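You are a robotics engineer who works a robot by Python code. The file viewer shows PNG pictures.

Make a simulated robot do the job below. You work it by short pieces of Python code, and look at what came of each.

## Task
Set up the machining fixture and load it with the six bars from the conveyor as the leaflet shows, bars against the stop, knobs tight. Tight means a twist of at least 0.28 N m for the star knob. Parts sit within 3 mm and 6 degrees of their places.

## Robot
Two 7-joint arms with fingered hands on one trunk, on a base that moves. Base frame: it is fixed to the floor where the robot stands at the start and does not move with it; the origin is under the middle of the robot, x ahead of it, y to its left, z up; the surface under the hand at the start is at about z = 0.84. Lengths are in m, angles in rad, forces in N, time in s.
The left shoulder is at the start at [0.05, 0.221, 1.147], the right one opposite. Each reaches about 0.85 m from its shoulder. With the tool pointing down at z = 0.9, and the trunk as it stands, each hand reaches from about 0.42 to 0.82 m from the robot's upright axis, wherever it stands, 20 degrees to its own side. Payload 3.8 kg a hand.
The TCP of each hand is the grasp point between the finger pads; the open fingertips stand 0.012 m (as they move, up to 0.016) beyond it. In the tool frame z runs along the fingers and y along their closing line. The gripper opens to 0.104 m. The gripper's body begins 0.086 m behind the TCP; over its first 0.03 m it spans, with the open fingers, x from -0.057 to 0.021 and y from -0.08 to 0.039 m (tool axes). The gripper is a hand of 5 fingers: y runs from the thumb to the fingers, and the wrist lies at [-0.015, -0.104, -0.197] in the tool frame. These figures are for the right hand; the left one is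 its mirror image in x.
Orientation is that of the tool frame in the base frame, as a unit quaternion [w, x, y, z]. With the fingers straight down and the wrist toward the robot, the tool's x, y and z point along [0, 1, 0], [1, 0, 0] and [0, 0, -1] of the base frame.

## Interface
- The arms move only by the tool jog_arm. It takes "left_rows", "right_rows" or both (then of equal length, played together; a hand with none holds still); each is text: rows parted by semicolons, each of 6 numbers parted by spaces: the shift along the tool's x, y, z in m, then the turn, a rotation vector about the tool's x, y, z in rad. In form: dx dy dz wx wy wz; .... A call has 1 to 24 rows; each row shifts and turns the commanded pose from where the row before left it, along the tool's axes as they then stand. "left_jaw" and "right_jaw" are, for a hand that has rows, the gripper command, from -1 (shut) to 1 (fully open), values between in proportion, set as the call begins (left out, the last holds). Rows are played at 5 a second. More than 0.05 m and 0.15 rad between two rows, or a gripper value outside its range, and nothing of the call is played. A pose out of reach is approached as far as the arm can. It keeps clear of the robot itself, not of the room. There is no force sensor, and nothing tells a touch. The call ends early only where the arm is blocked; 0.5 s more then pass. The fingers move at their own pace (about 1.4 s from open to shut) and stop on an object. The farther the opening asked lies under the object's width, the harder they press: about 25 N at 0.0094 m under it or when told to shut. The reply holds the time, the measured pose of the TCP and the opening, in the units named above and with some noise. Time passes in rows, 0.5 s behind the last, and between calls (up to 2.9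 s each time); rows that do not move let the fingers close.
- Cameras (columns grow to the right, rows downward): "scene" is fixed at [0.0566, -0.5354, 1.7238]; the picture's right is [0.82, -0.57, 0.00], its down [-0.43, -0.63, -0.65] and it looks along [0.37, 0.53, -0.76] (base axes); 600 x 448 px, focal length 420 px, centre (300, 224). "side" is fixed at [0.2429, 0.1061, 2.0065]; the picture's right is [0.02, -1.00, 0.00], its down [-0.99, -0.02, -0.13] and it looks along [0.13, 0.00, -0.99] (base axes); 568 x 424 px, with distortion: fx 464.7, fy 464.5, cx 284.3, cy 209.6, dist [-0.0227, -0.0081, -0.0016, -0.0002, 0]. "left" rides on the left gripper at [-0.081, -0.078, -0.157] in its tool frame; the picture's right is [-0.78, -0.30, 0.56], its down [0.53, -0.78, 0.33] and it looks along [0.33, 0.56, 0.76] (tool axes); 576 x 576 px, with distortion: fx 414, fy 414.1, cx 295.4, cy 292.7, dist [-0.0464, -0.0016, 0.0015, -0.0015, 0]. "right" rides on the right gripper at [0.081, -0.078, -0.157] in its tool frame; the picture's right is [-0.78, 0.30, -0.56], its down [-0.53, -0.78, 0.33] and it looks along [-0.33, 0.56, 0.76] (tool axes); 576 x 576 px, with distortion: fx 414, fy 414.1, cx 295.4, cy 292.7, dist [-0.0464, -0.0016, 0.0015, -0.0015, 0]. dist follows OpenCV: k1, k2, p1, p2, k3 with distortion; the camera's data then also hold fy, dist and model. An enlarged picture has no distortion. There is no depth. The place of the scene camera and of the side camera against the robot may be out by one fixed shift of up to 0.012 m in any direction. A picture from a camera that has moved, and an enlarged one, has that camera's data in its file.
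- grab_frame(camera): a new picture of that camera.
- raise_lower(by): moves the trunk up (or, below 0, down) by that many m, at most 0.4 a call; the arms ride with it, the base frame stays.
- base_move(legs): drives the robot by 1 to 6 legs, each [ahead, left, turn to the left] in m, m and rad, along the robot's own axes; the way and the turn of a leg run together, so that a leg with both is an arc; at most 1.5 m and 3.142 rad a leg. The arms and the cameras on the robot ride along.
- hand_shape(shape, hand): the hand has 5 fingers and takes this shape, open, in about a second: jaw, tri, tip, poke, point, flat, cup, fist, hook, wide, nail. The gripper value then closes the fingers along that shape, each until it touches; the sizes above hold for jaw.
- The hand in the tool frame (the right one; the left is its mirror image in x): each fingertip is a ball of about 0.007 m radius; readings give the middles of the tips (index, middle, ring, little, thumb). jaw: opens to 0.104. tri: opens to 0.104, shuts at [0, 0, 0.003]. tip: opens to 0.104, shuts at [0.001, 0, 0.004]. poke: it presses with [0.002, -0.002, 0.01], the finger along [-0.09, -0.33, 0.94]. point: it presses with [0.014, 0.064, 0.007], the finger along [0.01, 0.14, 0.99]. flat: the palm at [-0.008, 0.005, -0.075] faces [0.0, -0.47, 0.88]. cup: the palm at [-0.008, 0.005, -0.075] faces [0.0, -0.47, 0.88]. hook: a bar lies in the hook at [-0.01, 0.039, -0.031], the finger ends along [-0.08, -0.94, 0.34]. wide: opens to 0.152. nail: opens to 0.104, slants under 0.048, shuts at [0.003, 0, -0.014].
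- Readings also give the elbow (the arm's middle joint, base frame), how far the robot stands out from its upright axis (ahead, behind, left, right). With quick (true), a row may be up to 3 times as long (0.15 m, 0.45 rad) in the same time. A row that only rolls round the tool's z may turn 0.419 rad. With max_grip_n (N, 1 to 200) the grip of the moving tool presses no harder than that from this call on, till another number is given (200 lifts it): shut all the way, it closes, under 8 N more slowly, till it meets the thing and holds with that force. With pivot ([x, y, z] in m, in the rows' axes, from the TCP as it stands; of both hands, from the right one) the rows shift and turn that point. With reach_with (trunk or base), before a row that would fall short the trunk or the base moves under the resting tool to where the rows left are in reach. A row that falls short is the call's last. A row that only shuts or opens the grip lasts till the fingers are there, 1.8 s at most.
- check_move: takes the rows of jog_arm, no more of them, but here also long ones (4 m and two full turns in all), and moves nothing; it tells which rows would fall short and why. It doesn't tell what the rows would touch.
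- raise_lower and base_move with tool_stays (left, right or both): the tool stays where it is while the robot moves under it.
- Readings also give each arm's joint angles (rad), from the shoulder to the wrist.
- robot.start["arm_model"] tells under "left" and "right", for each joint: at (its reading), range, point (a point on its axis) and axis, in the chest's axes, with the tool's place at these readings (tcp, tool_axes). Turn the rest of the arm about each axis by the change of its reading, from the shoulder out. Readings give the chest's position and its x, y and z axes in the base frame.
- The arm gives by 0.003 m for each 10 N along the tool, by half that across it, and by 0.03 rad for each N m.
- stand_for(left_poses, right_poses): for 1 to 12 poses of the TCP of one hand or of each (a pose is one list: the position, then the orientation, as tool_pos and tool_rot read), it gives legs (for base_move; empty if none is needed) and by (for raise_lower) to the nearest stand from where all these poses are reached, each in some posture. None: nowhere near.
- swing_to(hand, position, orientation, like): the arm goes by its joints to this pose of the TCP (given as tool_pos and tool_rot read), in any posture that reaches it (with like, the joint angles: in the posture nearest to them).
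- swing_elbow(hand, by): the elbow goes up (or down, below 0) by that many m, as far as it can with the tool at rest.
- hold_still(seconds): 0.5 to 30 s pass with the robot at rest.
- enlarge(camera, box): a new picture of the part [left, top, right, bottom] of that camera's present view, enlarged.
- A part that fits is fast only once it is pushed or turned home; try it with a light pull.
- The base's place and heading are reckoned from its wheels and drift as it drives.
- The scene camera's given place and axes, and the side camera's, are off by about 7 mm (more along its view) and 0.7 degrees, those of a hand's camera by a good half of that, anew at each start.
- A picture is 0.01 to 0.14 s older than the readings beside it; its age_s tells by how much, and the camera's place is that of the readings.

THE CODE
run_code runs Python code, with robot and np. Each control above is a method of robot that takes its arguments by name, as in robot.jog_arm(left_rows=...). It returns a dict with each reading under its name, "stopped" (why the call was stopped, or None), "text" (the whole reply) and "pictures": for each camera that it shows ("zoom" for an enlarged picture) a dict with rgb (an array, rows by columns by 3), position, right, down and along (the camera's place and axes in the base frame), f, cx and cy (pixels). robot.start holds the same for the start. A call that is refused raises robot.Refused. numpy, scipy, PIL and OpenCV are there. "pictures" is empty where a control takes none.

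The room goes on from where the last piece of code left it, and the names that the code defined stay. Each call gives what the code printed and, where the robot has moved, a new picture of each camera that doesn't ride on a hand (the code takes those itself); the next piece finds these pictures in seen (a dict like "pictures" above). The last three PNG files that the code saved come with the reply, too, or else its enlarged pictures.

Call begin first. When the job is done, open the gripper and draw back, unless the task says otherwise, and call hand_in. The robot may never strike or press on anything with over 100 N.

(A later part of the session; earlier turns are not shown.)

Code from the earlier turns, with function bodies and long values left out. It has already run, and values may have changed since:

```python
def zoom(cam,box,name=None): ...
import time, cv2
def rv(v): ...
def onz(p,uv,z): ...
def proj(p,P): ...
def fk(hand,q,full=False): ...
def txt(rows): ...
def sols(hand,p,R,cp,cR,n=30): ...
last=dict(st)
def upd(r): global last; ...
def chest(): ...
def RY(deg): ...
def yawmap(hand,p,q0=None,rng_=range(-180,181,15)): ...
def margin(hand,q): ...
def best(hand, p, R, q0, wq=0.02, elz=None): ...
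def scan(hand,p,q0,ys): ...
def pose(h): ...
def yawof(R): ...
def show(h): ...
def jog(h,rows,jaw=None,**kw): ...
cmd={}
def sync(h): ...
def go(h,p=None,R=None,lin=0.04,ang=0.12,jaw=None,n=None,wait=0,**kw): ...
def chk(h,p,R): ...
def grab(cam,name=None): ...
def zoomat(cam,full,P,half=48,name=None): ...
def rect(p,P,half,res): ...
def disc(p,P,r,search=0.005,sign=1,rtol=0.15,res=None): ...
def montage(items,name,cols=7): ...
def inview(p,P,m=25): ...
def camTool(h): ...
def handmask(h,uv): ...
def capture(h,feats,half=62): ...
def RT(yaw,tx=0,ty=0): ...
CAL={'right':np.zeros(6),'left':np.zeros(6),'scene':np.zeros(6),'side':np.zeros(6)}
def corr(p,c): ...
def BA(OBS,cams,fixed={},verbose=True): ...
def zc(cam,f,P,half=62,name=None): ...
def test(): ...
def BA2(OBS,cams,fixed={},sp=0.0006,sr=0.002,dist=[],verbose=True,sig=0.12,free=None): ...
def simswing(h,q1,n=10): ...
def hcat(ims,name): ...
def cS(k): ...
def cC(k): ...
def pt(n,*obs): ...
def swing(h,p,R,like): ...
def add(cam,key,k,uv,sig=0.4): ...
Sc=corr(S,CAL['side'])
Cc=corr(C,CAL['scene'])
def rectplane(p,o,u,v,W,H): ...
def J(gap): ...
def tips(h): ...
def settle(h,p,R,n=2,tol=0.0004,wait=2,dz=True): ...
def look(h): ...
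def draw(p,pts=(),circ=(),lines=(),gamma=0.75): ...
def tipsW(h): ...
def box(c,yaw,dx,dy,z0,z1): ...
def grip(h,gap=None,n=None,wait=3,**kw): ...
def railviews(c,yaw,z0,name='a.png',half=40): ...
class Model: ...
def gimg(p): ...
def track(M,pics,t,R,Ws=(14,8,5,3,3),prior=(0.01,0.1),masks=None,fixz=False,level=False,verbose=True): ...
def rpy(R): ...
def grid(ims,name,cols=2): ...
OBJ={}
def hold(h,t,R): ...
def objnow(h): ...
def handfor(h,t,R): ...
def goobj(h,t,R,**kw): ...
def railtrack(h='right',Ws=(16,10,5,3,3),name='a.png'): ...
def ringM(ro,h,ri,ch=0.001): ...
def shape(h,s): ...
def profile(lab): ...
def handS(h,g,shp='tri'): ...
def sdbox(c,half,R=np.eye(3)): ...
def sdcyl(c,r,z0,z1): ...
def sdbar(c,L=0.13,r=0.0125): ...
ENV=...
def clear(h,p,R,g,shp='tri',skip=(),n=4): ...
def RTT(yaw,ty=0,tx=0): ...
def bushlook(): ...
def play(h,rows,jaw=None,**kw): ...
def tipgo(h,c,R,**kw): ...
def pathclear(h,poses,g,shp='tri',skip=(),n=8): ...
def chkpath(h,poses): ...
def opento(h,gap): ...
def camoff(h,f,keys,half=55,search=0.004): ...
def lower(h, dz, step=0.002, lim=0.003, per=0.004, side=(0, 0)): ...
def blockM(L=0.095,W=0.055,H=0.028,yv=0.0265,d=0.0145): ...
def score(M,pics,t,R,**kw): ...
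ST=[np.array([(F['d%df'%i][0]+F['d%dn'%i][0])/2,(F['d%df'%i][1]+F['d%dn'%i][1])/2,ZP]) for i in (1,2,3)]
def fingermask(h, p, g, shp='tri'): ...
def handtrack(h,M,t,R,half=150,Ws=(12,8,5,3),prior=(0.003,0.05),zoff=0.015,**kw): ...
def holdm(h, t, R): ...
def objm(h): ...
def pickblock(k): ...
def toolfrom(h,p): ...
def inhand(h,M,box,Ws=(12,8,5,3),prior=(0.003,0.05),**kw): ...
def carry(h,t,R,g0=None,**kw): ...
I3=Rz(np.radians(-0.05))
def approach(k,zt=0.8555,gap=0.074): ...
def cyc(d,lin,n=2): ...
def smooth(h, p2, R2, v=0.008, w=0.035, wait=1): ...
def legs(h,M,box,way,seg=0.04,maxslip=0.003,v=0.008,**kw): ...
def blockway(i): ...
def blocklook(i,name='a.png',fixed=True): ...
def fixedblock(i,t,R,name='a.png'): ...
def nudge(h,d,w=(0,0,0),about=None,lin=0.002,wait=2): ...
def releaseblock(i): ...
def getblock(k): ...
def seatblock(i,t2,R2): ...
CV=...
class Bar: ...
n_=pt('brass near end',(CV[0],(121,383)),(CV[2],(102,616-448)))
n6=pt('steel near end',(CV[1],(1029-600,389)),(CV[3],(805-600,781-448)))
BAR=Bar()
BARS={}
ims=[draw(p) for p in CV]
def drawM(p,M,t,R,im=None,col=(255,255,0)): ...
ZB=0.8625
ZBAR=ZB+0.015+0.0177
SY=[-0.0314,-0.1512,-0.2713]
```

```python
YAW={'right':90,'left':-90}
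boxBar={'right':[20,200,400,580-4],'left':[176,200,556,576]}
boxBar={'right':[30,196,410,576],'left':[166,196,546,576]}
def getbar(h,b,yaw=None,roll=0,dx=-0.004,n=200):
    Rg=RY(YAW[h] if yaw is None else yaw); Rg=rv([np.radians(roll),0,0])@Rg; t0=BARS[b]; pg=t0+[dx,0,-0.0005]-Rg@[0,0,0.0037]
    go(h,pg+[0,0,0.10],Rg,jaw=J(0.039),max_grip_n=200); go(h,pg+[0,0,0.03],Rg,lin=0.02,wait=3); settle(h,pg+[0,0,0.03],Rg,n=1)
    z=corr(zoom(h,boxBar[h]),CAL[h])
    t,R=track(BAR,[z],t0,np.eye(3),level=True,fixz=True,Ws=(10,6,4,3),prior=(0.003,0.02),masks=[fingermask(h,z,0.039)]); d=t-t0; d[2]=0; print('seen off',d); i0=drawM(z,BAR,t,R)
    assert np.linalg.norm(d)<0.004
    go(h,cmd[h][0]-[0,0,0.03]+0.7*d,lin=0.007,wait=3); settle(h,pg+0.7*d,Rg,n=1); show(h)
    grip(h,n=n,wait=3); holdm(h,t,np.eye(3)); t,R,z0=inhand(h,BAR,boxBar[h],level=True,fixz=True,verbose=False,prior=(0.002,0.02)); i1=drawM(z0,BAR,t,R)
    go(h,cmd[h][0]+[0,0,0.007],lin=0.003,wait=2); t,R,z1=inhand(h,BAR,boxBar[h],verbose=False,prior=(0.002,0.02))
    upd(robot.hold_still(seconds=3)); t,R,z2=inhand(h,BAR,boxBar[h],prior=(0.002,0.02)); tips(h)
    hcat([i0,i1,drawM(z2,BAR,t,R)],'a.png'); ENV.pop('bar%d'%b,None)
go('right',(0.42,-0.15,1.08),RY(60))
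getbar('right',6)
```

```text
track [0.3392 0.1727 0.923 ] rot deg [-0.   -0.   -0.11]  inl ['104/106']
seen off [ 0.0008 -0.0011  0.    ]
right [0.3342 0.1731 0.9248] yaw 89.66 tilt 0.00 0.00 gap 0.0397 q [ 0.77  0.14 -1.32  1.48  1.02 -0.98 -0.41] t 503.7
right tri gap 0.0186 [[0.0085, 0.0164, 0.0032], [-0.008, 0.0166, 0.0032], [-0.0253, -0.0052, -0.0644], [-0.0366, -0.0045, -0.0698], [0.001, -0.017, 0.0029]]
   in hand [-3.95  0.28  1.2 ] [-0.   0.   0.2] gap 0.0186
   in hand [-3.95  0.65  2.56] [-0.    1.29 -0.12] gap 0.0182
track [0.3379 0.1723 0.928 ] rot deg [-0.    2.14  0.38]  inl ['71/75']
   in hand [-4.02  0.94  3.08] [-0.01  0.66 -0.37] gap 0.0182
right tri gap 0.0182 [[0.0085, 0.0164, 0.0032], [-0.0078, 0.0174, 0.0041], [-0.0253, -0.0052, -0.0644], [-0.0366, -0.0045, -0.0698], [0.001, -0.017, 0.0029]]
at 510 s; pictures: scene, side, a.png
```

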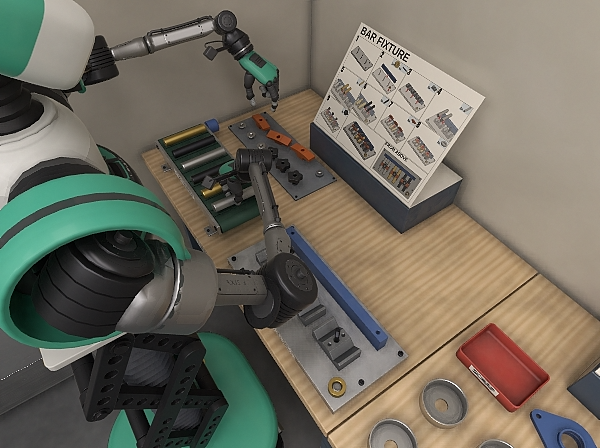

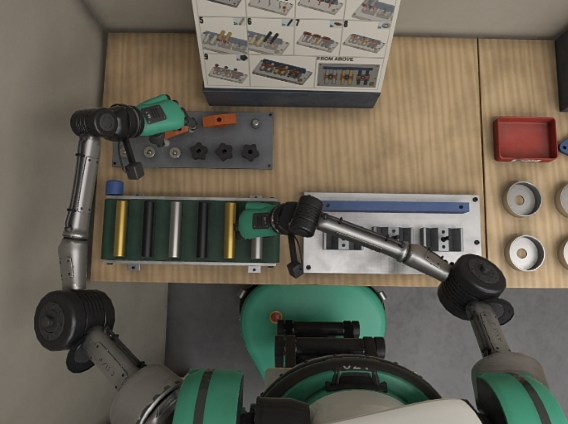

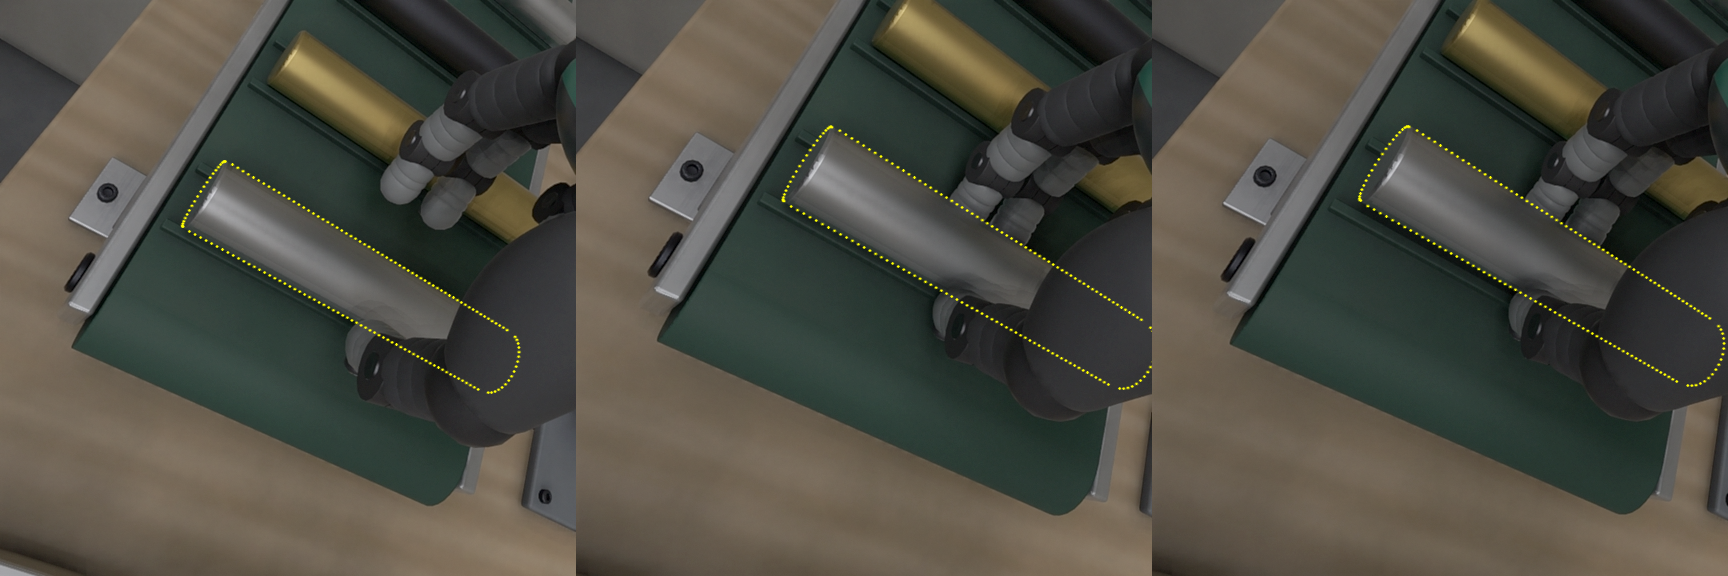

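```python
zz=[]
for i in range(3):
    upd(robot.hold_still(seconds=3)); t,R,z=inhand('right',BAR,boxBar['right'],prior=(0.002,0.02)); zz.append(z)
tips('right')
pics=[zc('side',Sc,t,40),zc('scene',Cc,t,40)]
t2,R2=track(BAR,pics,t,R,Ws=(6,4,3),prior=(0.002,0.02))
hcat([np.clip(4*abs(zz[0]['rgb'].astype(int)-zz[2]['rgb']),0,255)]+[drawM(p,BAR,t2,R2) for p in pics],'a.png')
```

```text
track [0.3377 0.1723 0.9276] rot deg [ 0.    3.08 -0.74]  inl ['72/75']
   in hand [-3.8   0.88  3.48] [0.05 0.94 1.12] gap 0.0183
track [0.3379 0.1722 0.9276] rot deg [ 0.    3.24 -0.37]  inl ['72/75']
   in hand [-4.04  0.77  3.49] [-0.02  0.15 -0.37] gap 0.0182
track [0.338  0.1722 0.9277] rot deg [0.   3.16 1.04]  inl ['72/75']
   in hand [-4.11  0.77  3.32] [-0.08 -0.08 -1.41] gap 0.0182
right tri gap 0.0182 [[0.0085, 0.0164, 0.0032], [-0.0078, 0.0174, 0.0041], [-0.0253, -0.0036, -0.0664], [-0.0366, -0.0045, -0.0698], [0.0004, -0.0169, 0.0027]]
track [0.3383 0.1733 0.9286] rot deg [0.01 2.06 0.24]  inl ['94/166', '122/166']
at 519 s; pictures: scene, side, a.png
```

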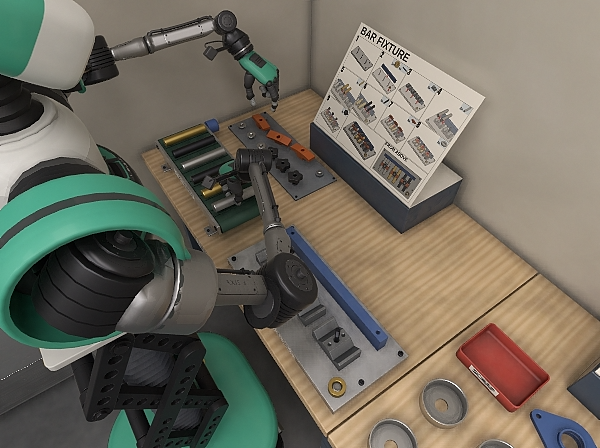

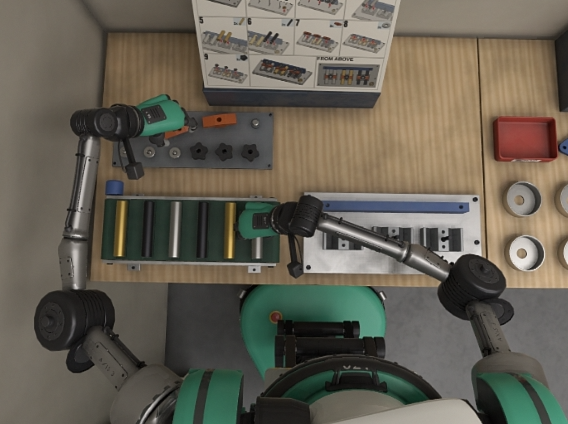

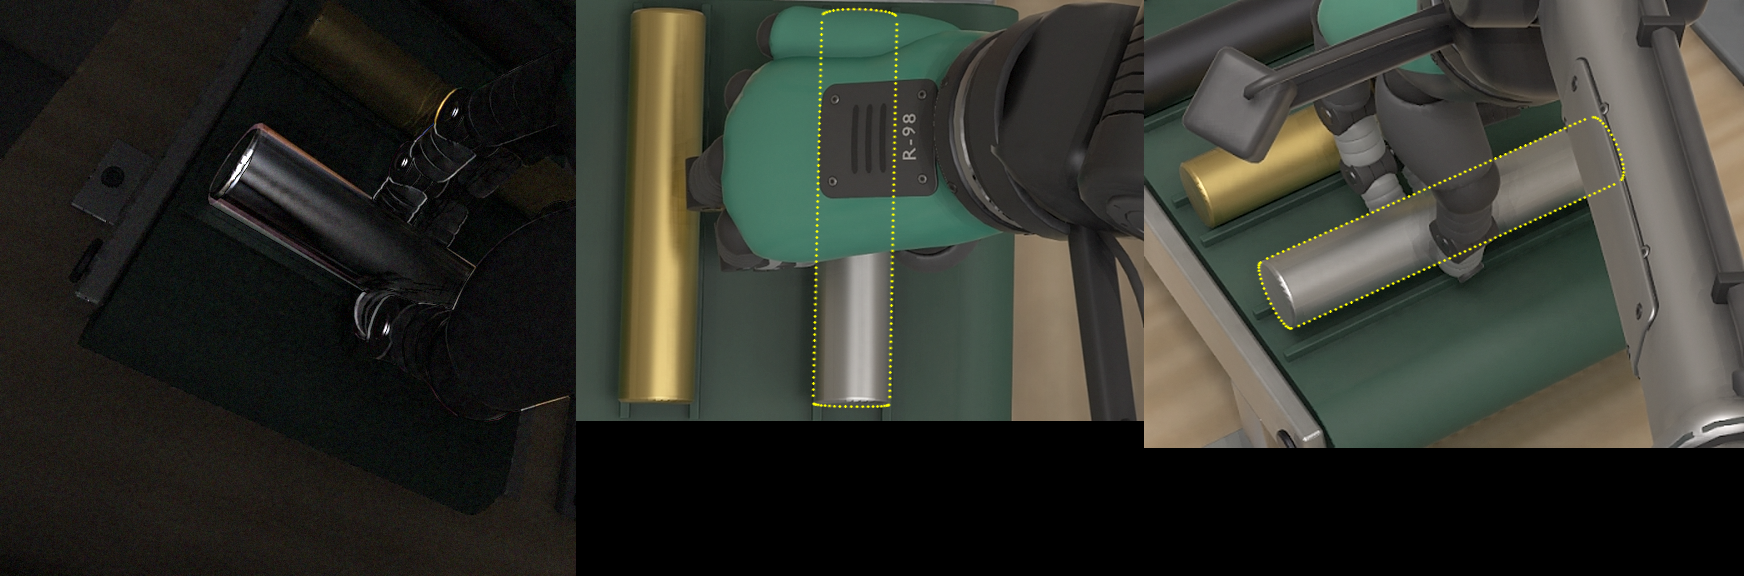

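```python
go('right',cmd['right'][0]-[0,0,0.0065],lin=0.002,wait=2); opento('right',0.038)
go('right',cmd['right'][0]+[0.0035,0,-0.0015],lin=0.002,wait=3); show('right')
grip('right',n=200,wait=3); holdm('right',BARS[6],np.eye(3)); kwb=dict(prior=(0.002,0.01))
t,R,z0=inhand('right',BAR,boxBar['right'],level=True,fixz=True,**kwb)
go('right',cmd['right'][0]+[0,0,0.010],lin=0.003,wait=2); t,R,z1=inhand('right',BAR,boxBar['right'],**kwb)
p0=cmd['right'][0].copy()
for d in [(0,0,0.015),(0,-0.02,0.004),(0,-0.02,0.004)]:
    smooth('right',p0+d,cmd['right'][1],wait=0); smooth('right',p0,cmd['right'][1]); t,R,z2=inhand('right',BAR,boxBar['right'],verbose=False,**kwb)
pics=[zc('side',Sc,t,40),zc('scene',Cc,t,40)]
t2,R2=track(BAR,pics,t,R,Ws=(6,4,3),prior=(0.002,0.02)); show('right'); tips('right')
hcat([np.clip(4*abs(z1['rgb'].astype(int)-z2['rgb']),0,255)]+[drawM(p,BAR,t2,R2) for p in pics],'a.png')
```

```text
right tri gap 0.0387 [[0.0085, 0.0257, 0.0049], [-0.0084, 0.0259, 0.0036], [-0.0248, -0.0073, -0.0567], [-0.0358, -0.0087, -0.061], [0.0004, -0.0271, 0.0037]]
right [0.3391 0.1736 0.9235] yaw 89.66 tilt 0.00 0.00 gap 0.0387 q [ 0.77  0.13 -1.31  1.46  1.02 -0.98 -0.43] t 523.4
right tri gap 0.0165 [[0.0104, 0.0156, 0.0048], [-0.0085, 0.0162, 0.0035], [-0.0253, -0.0054, -0.0653], [-0.0374, -0.0049, -0.0703], [0.0001, -0.0177, 0.002]]
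track [0.3392 0.1731 0.9235] rot deg [ 0.18 -0.03  0.28]  inl ['70/76']
   in hand [-0.99 -0.56  0.3 ] [-0.    0.   -0.22] gap 0.0165
track [0.3383 0.1715 0.9327] rot deg [0.07 0.01 0.79]  inl ['71/79']
   in hand [-0.95 -1.18  0.79] [-0.   -0.06 -0.45] gap 0.0153
   in hand [ 0.23 -1.24  0.97] [0.01 0.71 0.69] gap 0.0152
   in hand [ 0.25 -1.52  0.81] [0.   0.34 0.11] gap 0.0152
   in hand [ 0.25 -1.51  0.9 ] [ 0.    0.24 -0.02] gap 0.0152
track [0.338  0.1717 0.9329] rot deg [ 0.    1.38 -0.14]  inl ['72/166', '117/166']
right [0.3394 0.1739 0.9329] yaw 89.66 tilt -0.11 0.11 gap 0.0152 q [ 0.79  0.14 -1.32  1.49  1.03 -0.99 -0.4 ] t 534.9
right tri gap 0.0152 [[0.0109, 0.0144, 0.0042], [-0.0082, 0.0146, 0.0036], [-0.0253, -0.0054, -0.0653], [-0.0374, -0.0049, -0.0703], [0.0018, -0.0186, 0.0023]]
at 535 s; pictures: scene, side, a.png
```

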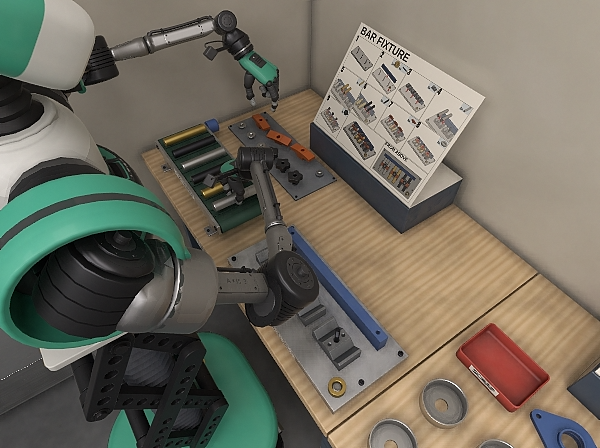

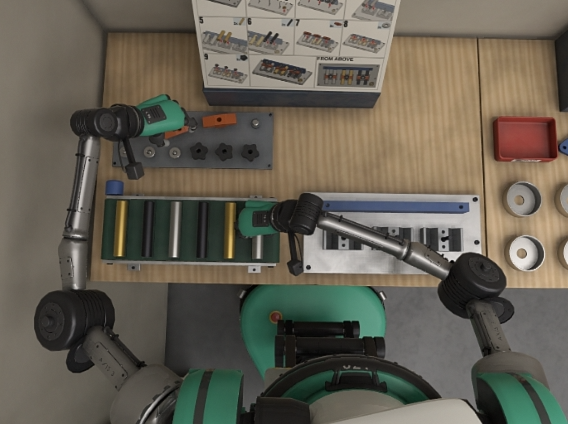

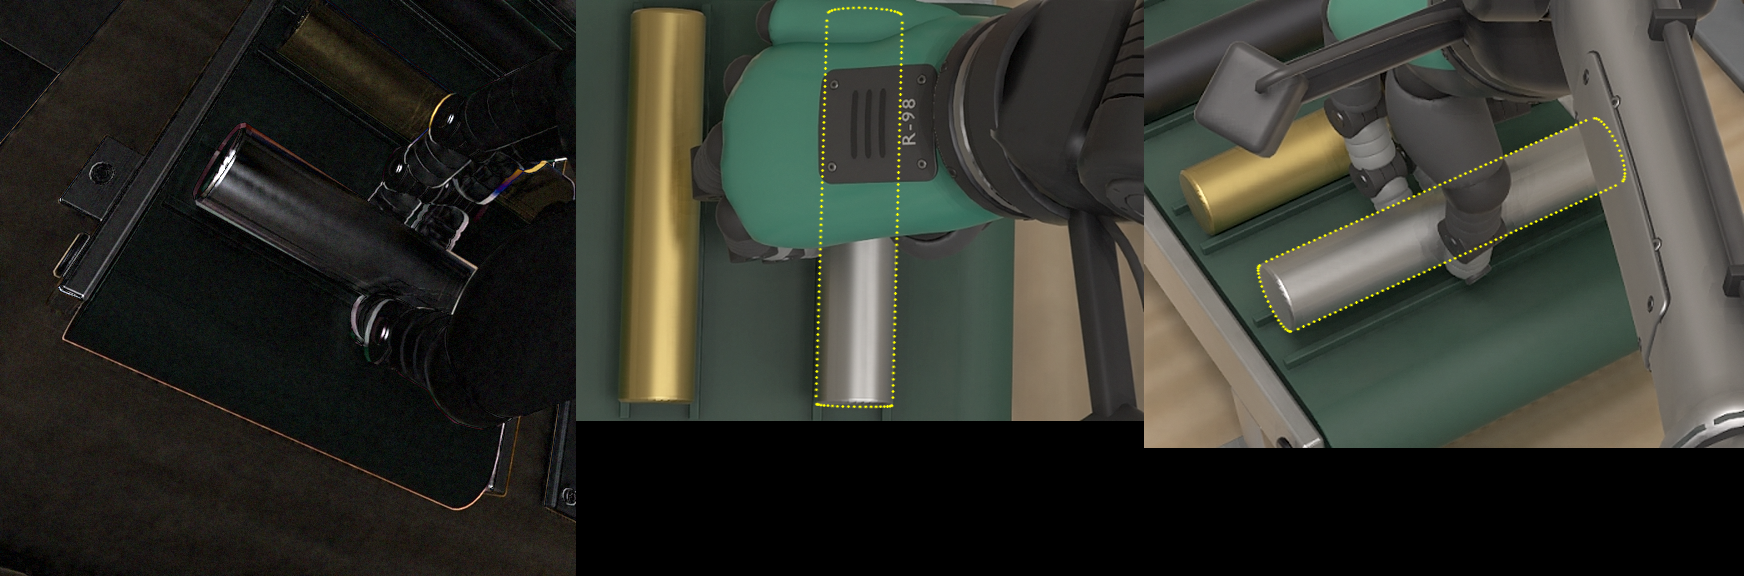

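```python
XT=0.3095
def barfixed(t,R,**kw):
    pics=[zc('side',Sc,t,36),zc('scene',Cc,t,40)]
    t2,R2=track(BAR,pics,t,R,Ws=(10,6,4,3),**{'prior':(0.002,0.02),**kw}); return t2,R2,[drawM(p,BAR,t2,R2) for p in pics]
def barhover(h,yv,way):
    a,B=OBJ[h]; Rh=RY(YAW[h]); OBJ[h]=(a,B)
    pts=[np.array(w,float) for w in way]+[np.array([XT,yv,0.916])]
    a0=a.copy()
    for p in pts:
        p0=cmd[h][0].copy(); n=int(np.ceil(np.linalg.norm(p-p0)/0.07))
        for s in np.arange(1,n+1)/n:
            smooth(h,p0+(p-p0)*s,Rh); t,R,z=inhand(h,BAR,boxBar[h],verbose=False,**kwb)
            if np.linalg.norm(OBJ[h][0]-a0)>0.004: hcat([drawM(z,BAR,t,R)],'a.png'); raise RuntimeError('slipping')
    play(h,[np.zeros(6)]*2); t,R,z=inhand(h,BAR,boxBar[h],**kwb); t2,R2,ims=barfixed(t,R); show(h); print('thumb',tipsW(h)[4],'V y',yv)
    hcat([drawM(z,BAR,t,R)]+ims,'a.png'); return t2,R2
yv=SY[0]+0.027
t2,R2=barhover('right',yv,[(0.33,0.12,0.94),(XT,0.05,0.935),(XT,yv,0.93)])
```

```text
in hand [ 0.22 -1.44  1.15] [0.   0.05 0.1 ] gap 0.0152
   in hand [ 0.13 -1.02  1.9 ] [0.   0.15 0.04] gap 0.0152
   in hand [-0.03 -1.17  1.67] [0.01 0.47 0.49] gap 0.0151
   in hand [ 0.4  -2.04  0.68] [-0.08 -0.78 -2.44] gap 0.0147
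   in hand [ 0.28 -2.02  0.66] [0.04 0.77 0.64] gap 0.015
track [ 0.3075 -0.0084  0.9171] rot deg [-0.33  2.7   0.87]  inl ['57/79']
   in hand [ 0.19 -1.76  1.3 ] [0.02 0.53 0.26] gap 0.015
track [ 0.307  -0.0075  0.9181] rot deg [-0.35  3.7   1.65]  inl ['52/123', '78/166']
right [ 0.3094 -0.0065  0.9196] yaw 89.89 tilt -0.34 0.23 gap 0.015 q [ 0.66  0.72 -1.26  1.93  1.17 -0.92 -0.56] t 544.3
thumb [ 0.3076 -0.0254  0.9166] V y -0.004399999999999998
at 544 s; pictures: scene, side, a.png
```

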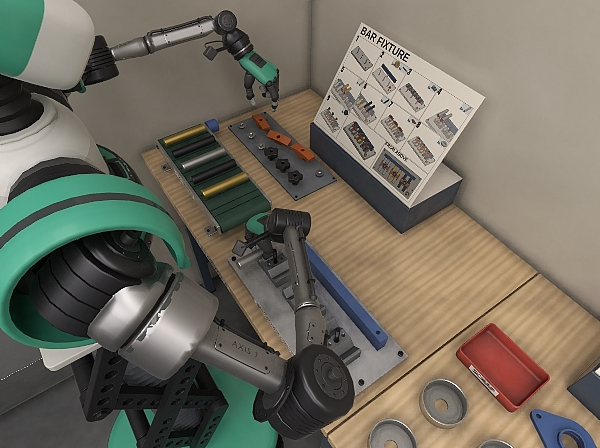

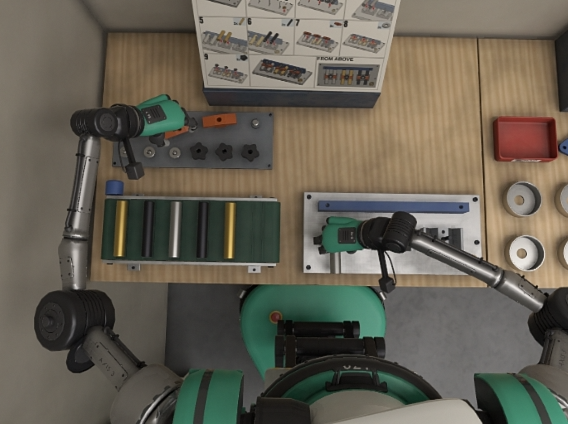

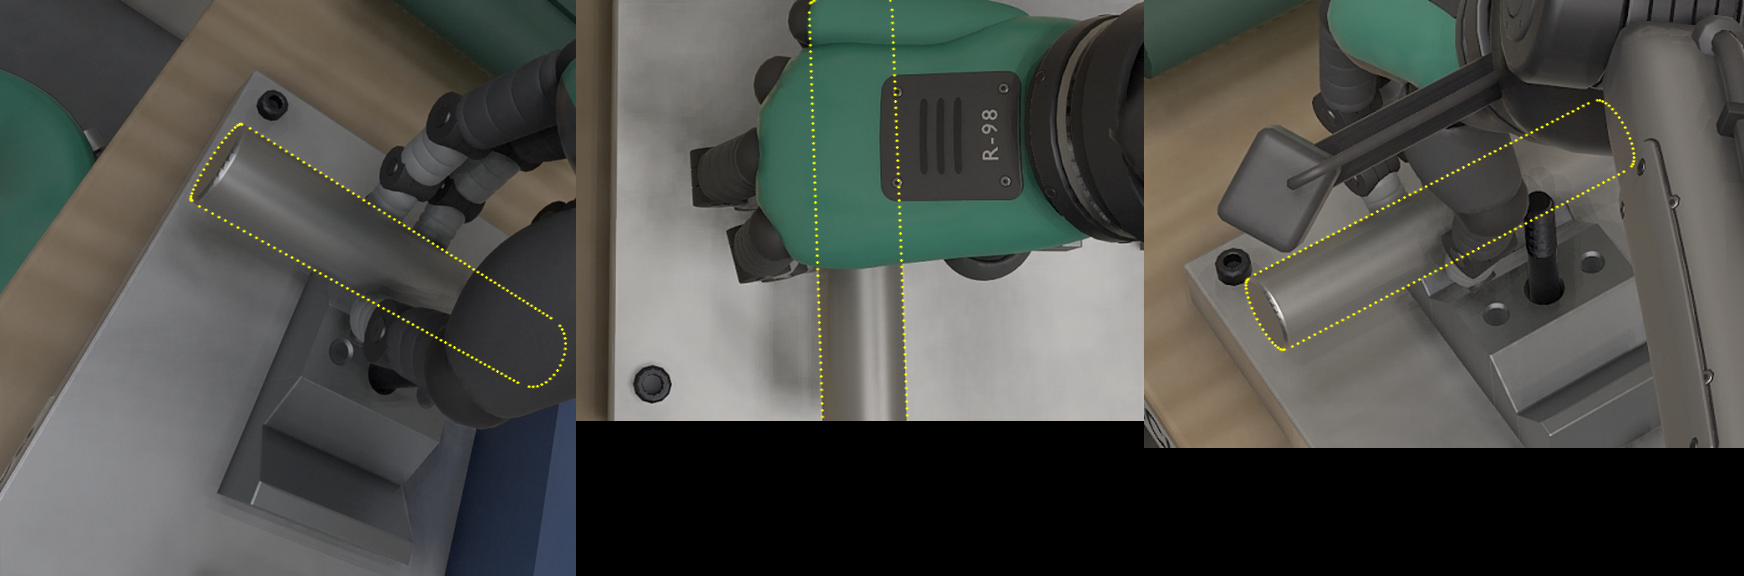

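```python
def baraim(h,yv,t2,R2):
    th=tipsW(h)[4]; dx=min(0.311-t2[0],0.3105-th[0])
    nudge(h,[dx,yv-t2[1],0],(0,0,-0.7*rpy(R2)[2]),about=t2)
def barlay(h,yv,t2,R2):
    baraim(h,yv,t2,R2)
    zt=pose(h)[0][2]; lower(h,zt-0.907,step=0.003,per=0.008,lim=0.003); lower(h,0.006,step=0.001,per=0.002,lim=0.0018)
    t,R,z=inhand(h,BAR,boxBar[h],**kwb); show(h)
    go(h,cmd[h][0]+[0,0,0.002],lin=0.002,wait=0)
    play(h,[np.zeros(6)]*3,J(0.030),max_grip_n=6); tips(h)
    opento(h,0.034)
    z2=corr(zoom(h,boxBar[h]),CAL[h])
    go(h,cmd[h][0]+[-0.002,0,0.03],lin=0.007,wait=1)
    t=np.array([0.310,yv,ZBAR]); t2,R2,ims=barfixed(t,np.eye(3),level=True)
    grid([drawM(z,BAR,t,np.eye(3)),drawM(z2,BAR,t2,R2)]+ims,'a.png'); return t2
tb=barlay('right',yv,t2,R2)
```

```text
down 0.0080 z 0.9100 lag -0.0010 gap 0.0150 [ 0.3114 -0.0017]
  down 0.0120 z 0.9065 lag -0.0005 gap 0.0150 [ 0.3117 -0.0016]
  down 0.0020 z 0.9050 lag 0.0005 gap 0.0150 [ 0.3107 -0.0024]
  down 0.0040 z 0.9046 lag 0.0021 gap 0.0145 [ 0.3114 -0.0032]
track [ 0.3093 -0.004   0.9025] rot deg [-0.12  4.1  -1.87]  inl ['64/80']
   in hand [ 1.01 -2.18  1.35] [0.11 1.33 1.95] gap 0.0145
right [ 0.3114 -0.0032  0.9046] yaw 89.08 tilt -0.23 0.35 gap 0.0145 q [ 0.65  0.7  -1.26  1.88  1.15 -0.9  -0.57] t 549.2
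right tri gap 0.03 [[0.0093, 0.0217, 0.0037], [-0.0085, 0.0222, 0.0038], [-0.0251, -0.0069, -0.0572], [-0.0364, -0.008, -0.0621], [-0.0001, -0.0233, 0.0038]]
right tri gap 0.0333 [[0.0083, 0.0242, 0.0033], [-0.0098, 0.0242, 0.0036], [-0.0251, -0.0069, -0.0572], [-0.0365, -0.0079, -0.0616], [0.0005, -0.0247, 0.0037]]
track [ 0.3092 -0.0043  0.8952] rot deg [-0.   -0.   -0.09]  inl ['47/125', '118/166']
at 554 s; pictures: scene, side, a.png
```

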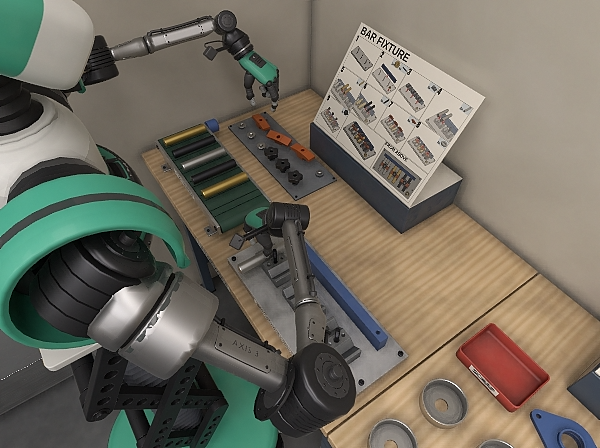

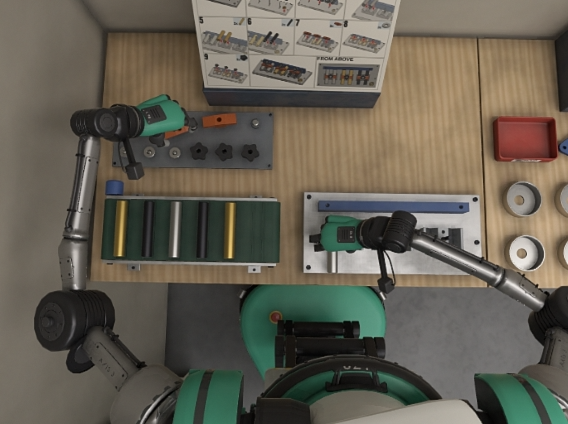

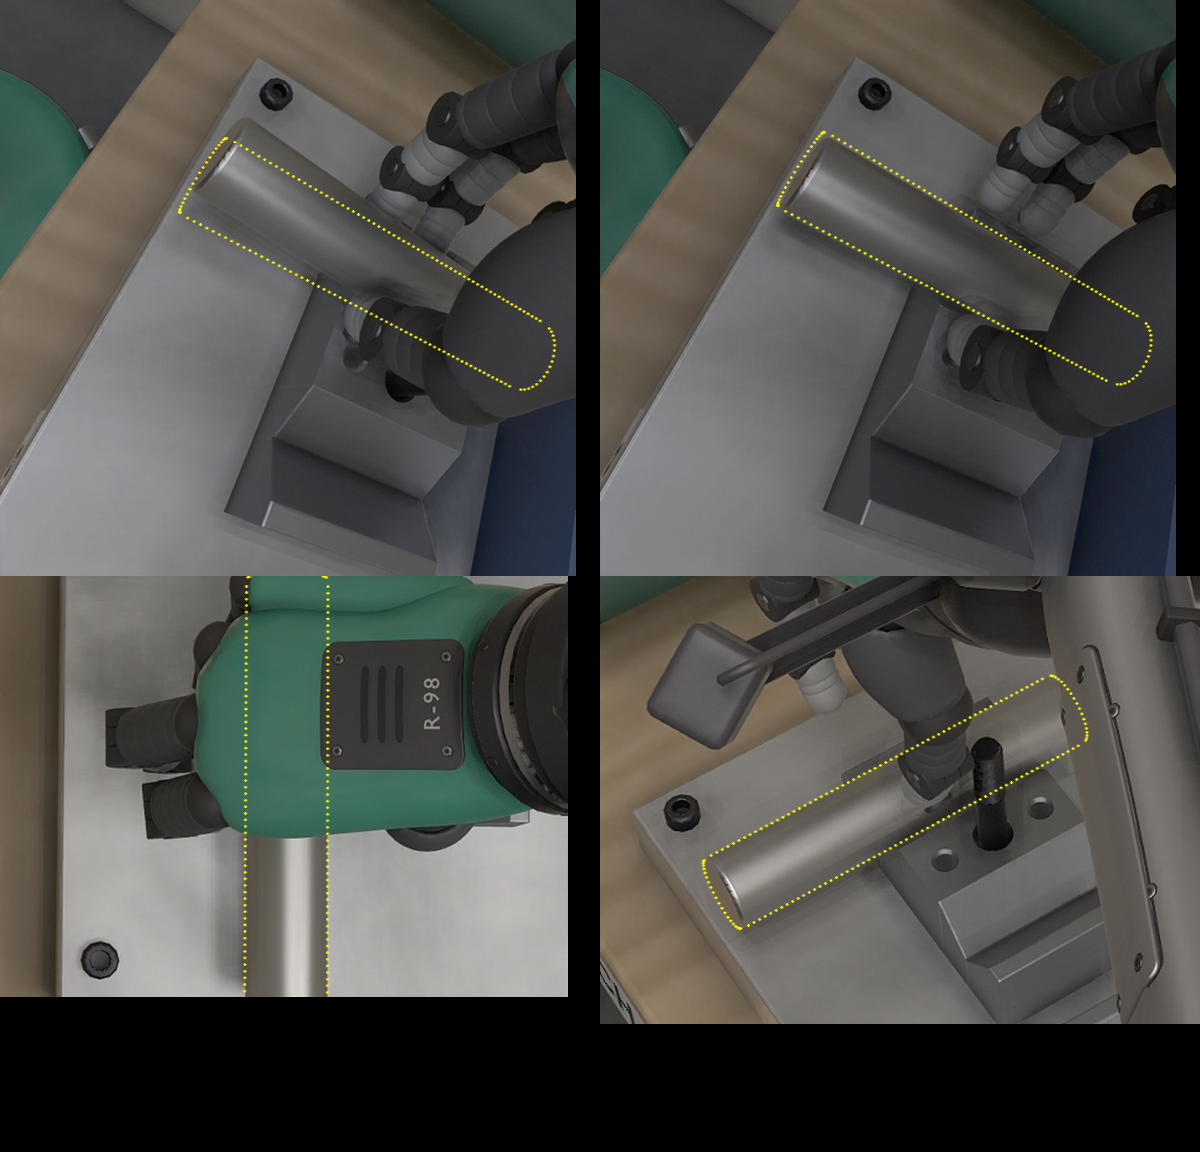

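```python
XS=0.4042-0.011-0.065
def barpush(h,yv,xc,over=0.005):
    sg=1 if h=='right' else -1; Rh=RY(YAW[h]); xe=xc-0.065-0.016
    p1=np.array([xe-0.007,yv-sg*0.009,0.934]); p2=np.array([xe-0.007,yv-sg*0.009,0.8975]); p3=p2.copy(); p3[0]=XS-0.081
    c=chkpath(h,[(p1,Rh),(p2,Rh),(p3,Rh)]); print(c,pathclear(h,[(p1,Rh),(p2,Rh),(p3+[over,0,0],Rh)],0.004)); assert c.startswith('every')
    go(h,np.r_[p1[0],cmd[h][0][1],max(cmd[h][0][2],0.934)],Rh,lin=0.02); go(h,p1,Rh,jaw=J(0.004),wait=4); settle(h,p1,Rh,n=1)
    go(h,cmd[h][0]+p2-p1,lin=0.008,wait=1); tips(h)
    go(h,cmd[h][0]+[p3[0]-p2[0]-0.002,0,0],lin=0.003,wait=2); l0=cmd[h][0][0]-pose(h)[0][0]; print('  x',pose(h)[0],'middle tip',tipsW(h)[1])
    for k in range(int(round((over+0.002)/0.002))):
        go(h,cmd[h][0]+[0.002,0,0],lin=0.001,wait=1); print('  x %.4f lag %.4f'%(pose(h)[0][0],cmd[h][0][0]-pose(h)[0][0]-l0),'middle tip',tipsW(h)[1],last[h+'_fingertips'][1])
    z=corr(zoom(h,boxBar[h]),CAL[h])
    go(h,cmd[h][0]+[-0.012,0,0],lin=0.004); go(h,cmd[h][0]+[0,0,0.075],lin=0.02); return z
z=barpush('right',yv,tb[0])
go('right',(0.30,-0.12,1.04),RY(80)); go('right',(0.42,-0.50,1.08),RY(30),wait=1)
def barcheck(yv,name='a.png',extra=[]):
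    t2,R2,ims=barfixed(np.array([XS,yv,ZBAR]),np.eye(3),level=True); print('gap to rail mm %.1f'%((XS-t2[0])*1e3))
    e=np.array([0.393,yv,ZBAR]); grid(ims+[draw(zc('side',Sc,e,16))]+extra,name); return t2
ENV['B1L']=sdbar(barcheck(yv,extra=[draw(z)]))
```

```text
every row is in reach (24.5, 'plate')
right tri gap 0.0026 [[0.0084, 0.0095, 0.0044], [-0.0095, 0.0088, 0.0044], [-0.0245, -0.0067, -0.0546], [-0.0365, -0.0079, -0.0616], [0.0004, -0.0108, 0.003]]
  x [ 0.2452 -0.0136  0.8977] middle tip [ 0.2547 -0.0048  0.8934]
  x 0.2461 lag 0.0011 middle tip [ 0.2539 -0.0048  0.8945] [-0.0078, 0.0081, 0.0041]
  x 0.2486 lag 0.0006 middle tip [ 0.2563 -0.0044  0.8955] [-0.0077, 0.0087, 0.0035]
  x 0.2497 lag 0.0015 middle tip [ 0.2574 -0.0043  0.8936] [-0.0077, 0.0087, 0.0035]
  x 0.2517 lag 0.0015 middle tip [ 0.2602 -0.004   0.8947] [-0.0085, 0.0087, 0.0039]
track [ 0.3288 -0.0044  0.8951] rot deg [ 0.    0.   -0.29]  inl ['100/126', '148/166']
gap to rail mm -0.6
at 572 s; pictures: scene, side, a.png
```

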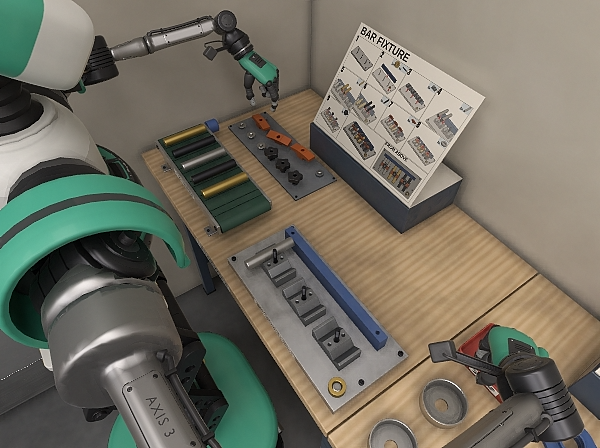

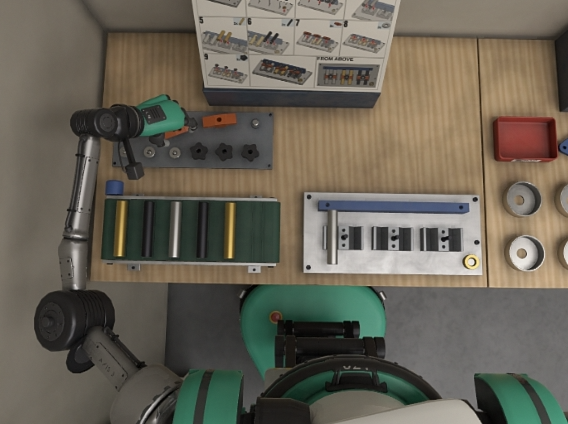

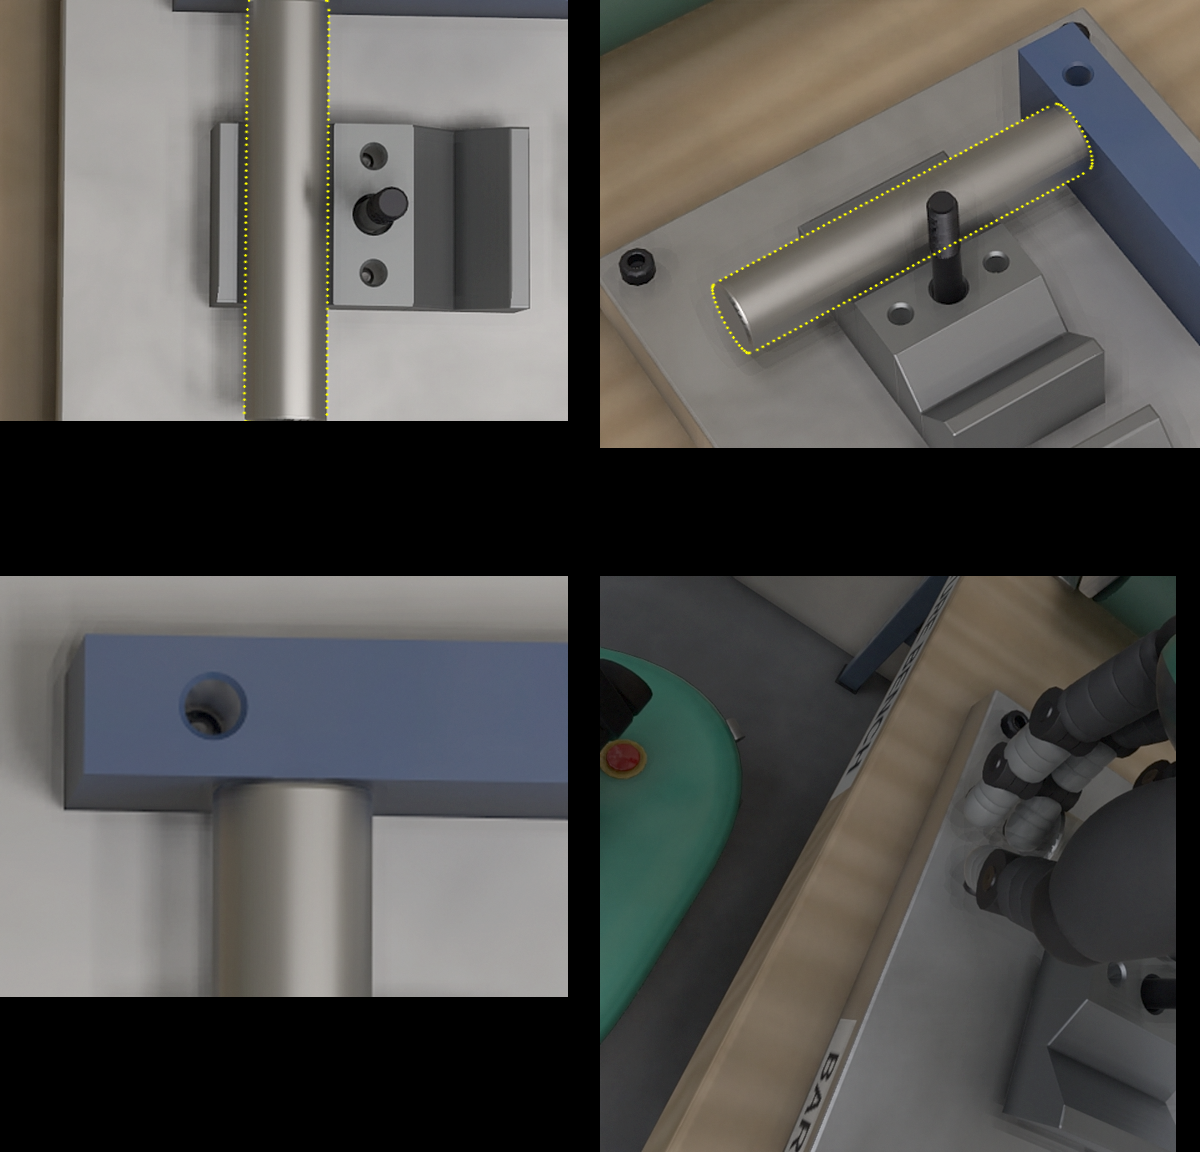

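```python
def getbar(h,b,yaw=None,roll=0,dx=-0.0015,dz=-0.0025,n=200):
    Rg=RY(YAW[h] if yaw is None else yaw); Rg=rv([np.radians(roll),0,0])@Rg; t0=BARS[b]; pg=t0+[dx,0,dz]-Rg@[0,0,0.0037]
    go(h,pg+[0,0,0.10],Rg,jaw=J(0.039),max_grip_n=200); go(h,pg+[0,0,0.03],Rg,lin=0.02,wait=3); settle(h,pg+[0,0,0.03],Rg,n=1)
    z=corr(zoom(h,boxBar[h]),CAL[h])
    t,R=track(BAR,[z],t0,np.eye(3),level=True,fixz=True,Ws=(10,6,4,3),prior=(0.003,0.02),masks=[fingermask(h,z,0.039)]); d=t-t0; d[2]=0; print('seen off',d); i0=drawM(z,BAR,t,R)
    assert np.linalg.norm(d)<0.004
    go(h,cmd[h][0]-[0,0,0.03]+0.7*d,lin=0.007,wait=3); settle(h,pg+0.7*d,Rg,n=1); show(h)
    grip(h,n=n,wait=3); holdm(h,t,np.eye(3)); t,R,z0=inhand(h,BAR,boxBar[h],level=True,fixz=True,verbose=False,**kwb); i1=drawM(z0,BAR,t,R)
    go(h,cmd[h][0]+[0,0,0.009],lin=0.003,wait=2); t,R,z1=inhand(h,BAR,boxBar[h],verbose=False,**kwb)
    upd(robot.hold_still(seconds=3)); t,R,z2=inhand(h,BAR,boxBar[h],**kwb); tips(h)
    hcat([i0,i1,drawM(z2,BAR,t,R)],'a.png'); ENV.pop('bar%d'%b,None)
shape('left','tri')
go('left',(0.42,0.34,1.04),RY(-80),jaw=J(0.039))
getbar('left',3)
```

```text
track [0.3404 0.3657 0.923 ] rot deg [ 0.   -0.    0.32]  inl ['73/108']
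seen off [0.002  0.0005 0.    ]
left [0.3366 0.3663 0.9241] yaw -90.23 tilt 0.00 0.34 gap 0.0402 q [ 0.3   1.31 -0.74  1.57  2.02 -1.13 -1.7 ] t 579.2
left tri gap 0.0172 [[-0.0099, 0.0141, 0.0043], [0.0092, 0.0159, 0.0042], [0.0256, -0.0054, -0.065], [0.0363, -0.0055, -0.0701], [0.0011, -0.0177, 0.0016]]
   in hand [ 1.74 -1.12  1.09] [ 0.   -0.    0.09] gap 0.0172
   in hand [2.15 0.94 6.52] [0.   0.83 0.38] gap 0.0164
track [0.3407 0.3644 0.9255] rot deg [ 0.04 -1.04 -0.37]  inl ['64/79']
   in hand [2.23 1.29 7.48] [-0.    0.21 -0.16] gap 0.0164
left tri gap 0.0164 [[-0.0084, 0.0139, 0.004], [0.0092, 0.0159, 0.0042], [0.0243, -0.0036, -0.0654], [0.0367, -0.0054, -0.0707], [0.0011, -0.0177, 0.0016]]
at 586 s; pictures: scene, side, a.png
```

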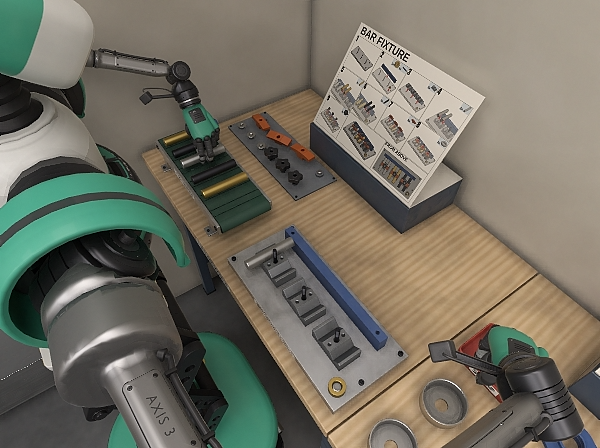

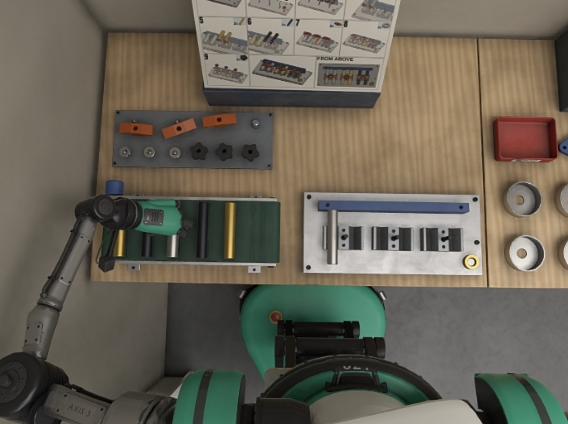

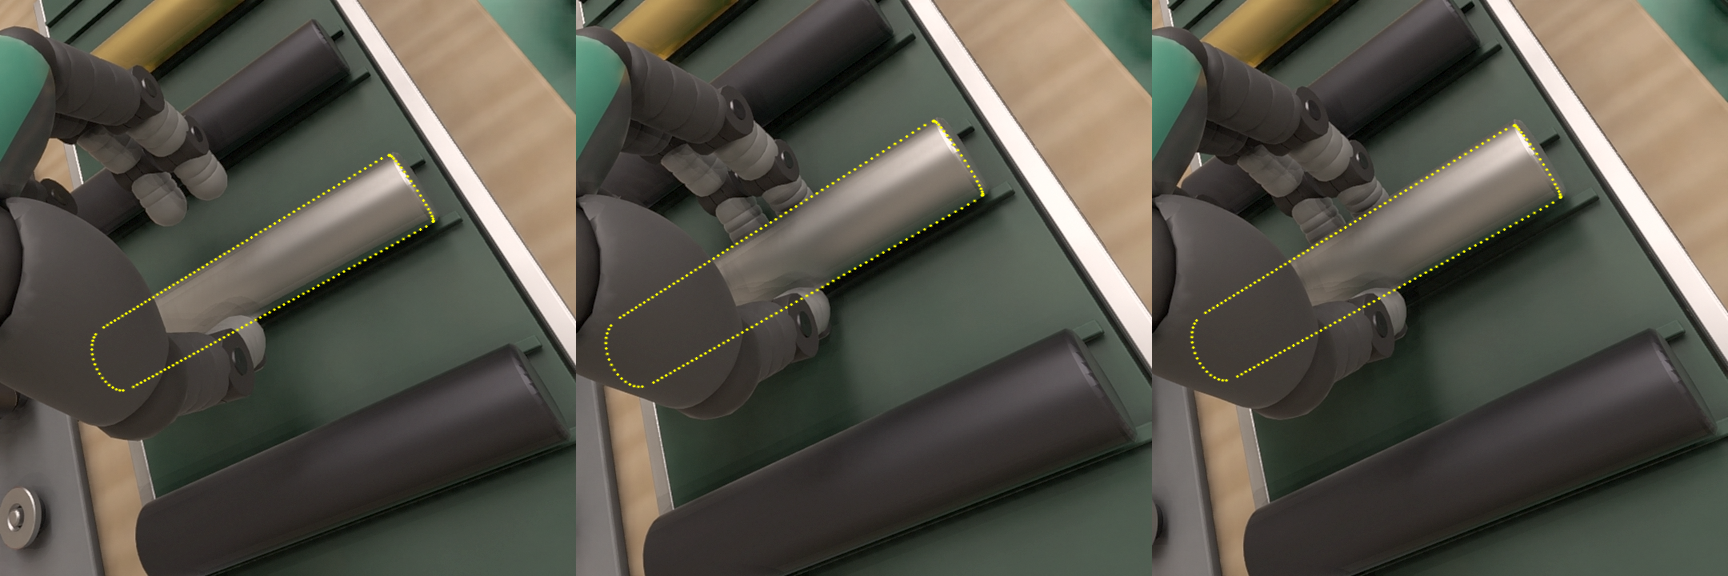

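```python
t2,R2,ims=barfixed(np.array([0.3385,0.365,0.931]),np.eye(3),prior=(0.004,0.02)); show('left'); print(tipsW('left')[[0,1,4]])
z=zc('scene',Cc,t2,20); grid(ims+[drawM(z,BAR,t2,R2,draw(z,tipsW('left')[[0,1,4]]))],'a.png',3)
```

```text
track [0.3382 0.3633 0.9355] rot deg [-0.    0.35  0.04]  inl ['37/122', '128/166']
left [0.3396 0.3665 0.9324] yaw -90.23 tilt 0.00 0.34 gap 0.0164 q [ 0.3   1.34 -0.73  1.59  2.02 -1.14 -1.68] t 586.2
[[0.3311 0.3526 0.9285]
 [0.3487 0.3506 0.9281]
 [0.3408 0.3842 0.9308]]
at 586 s; pictures: a.png
```

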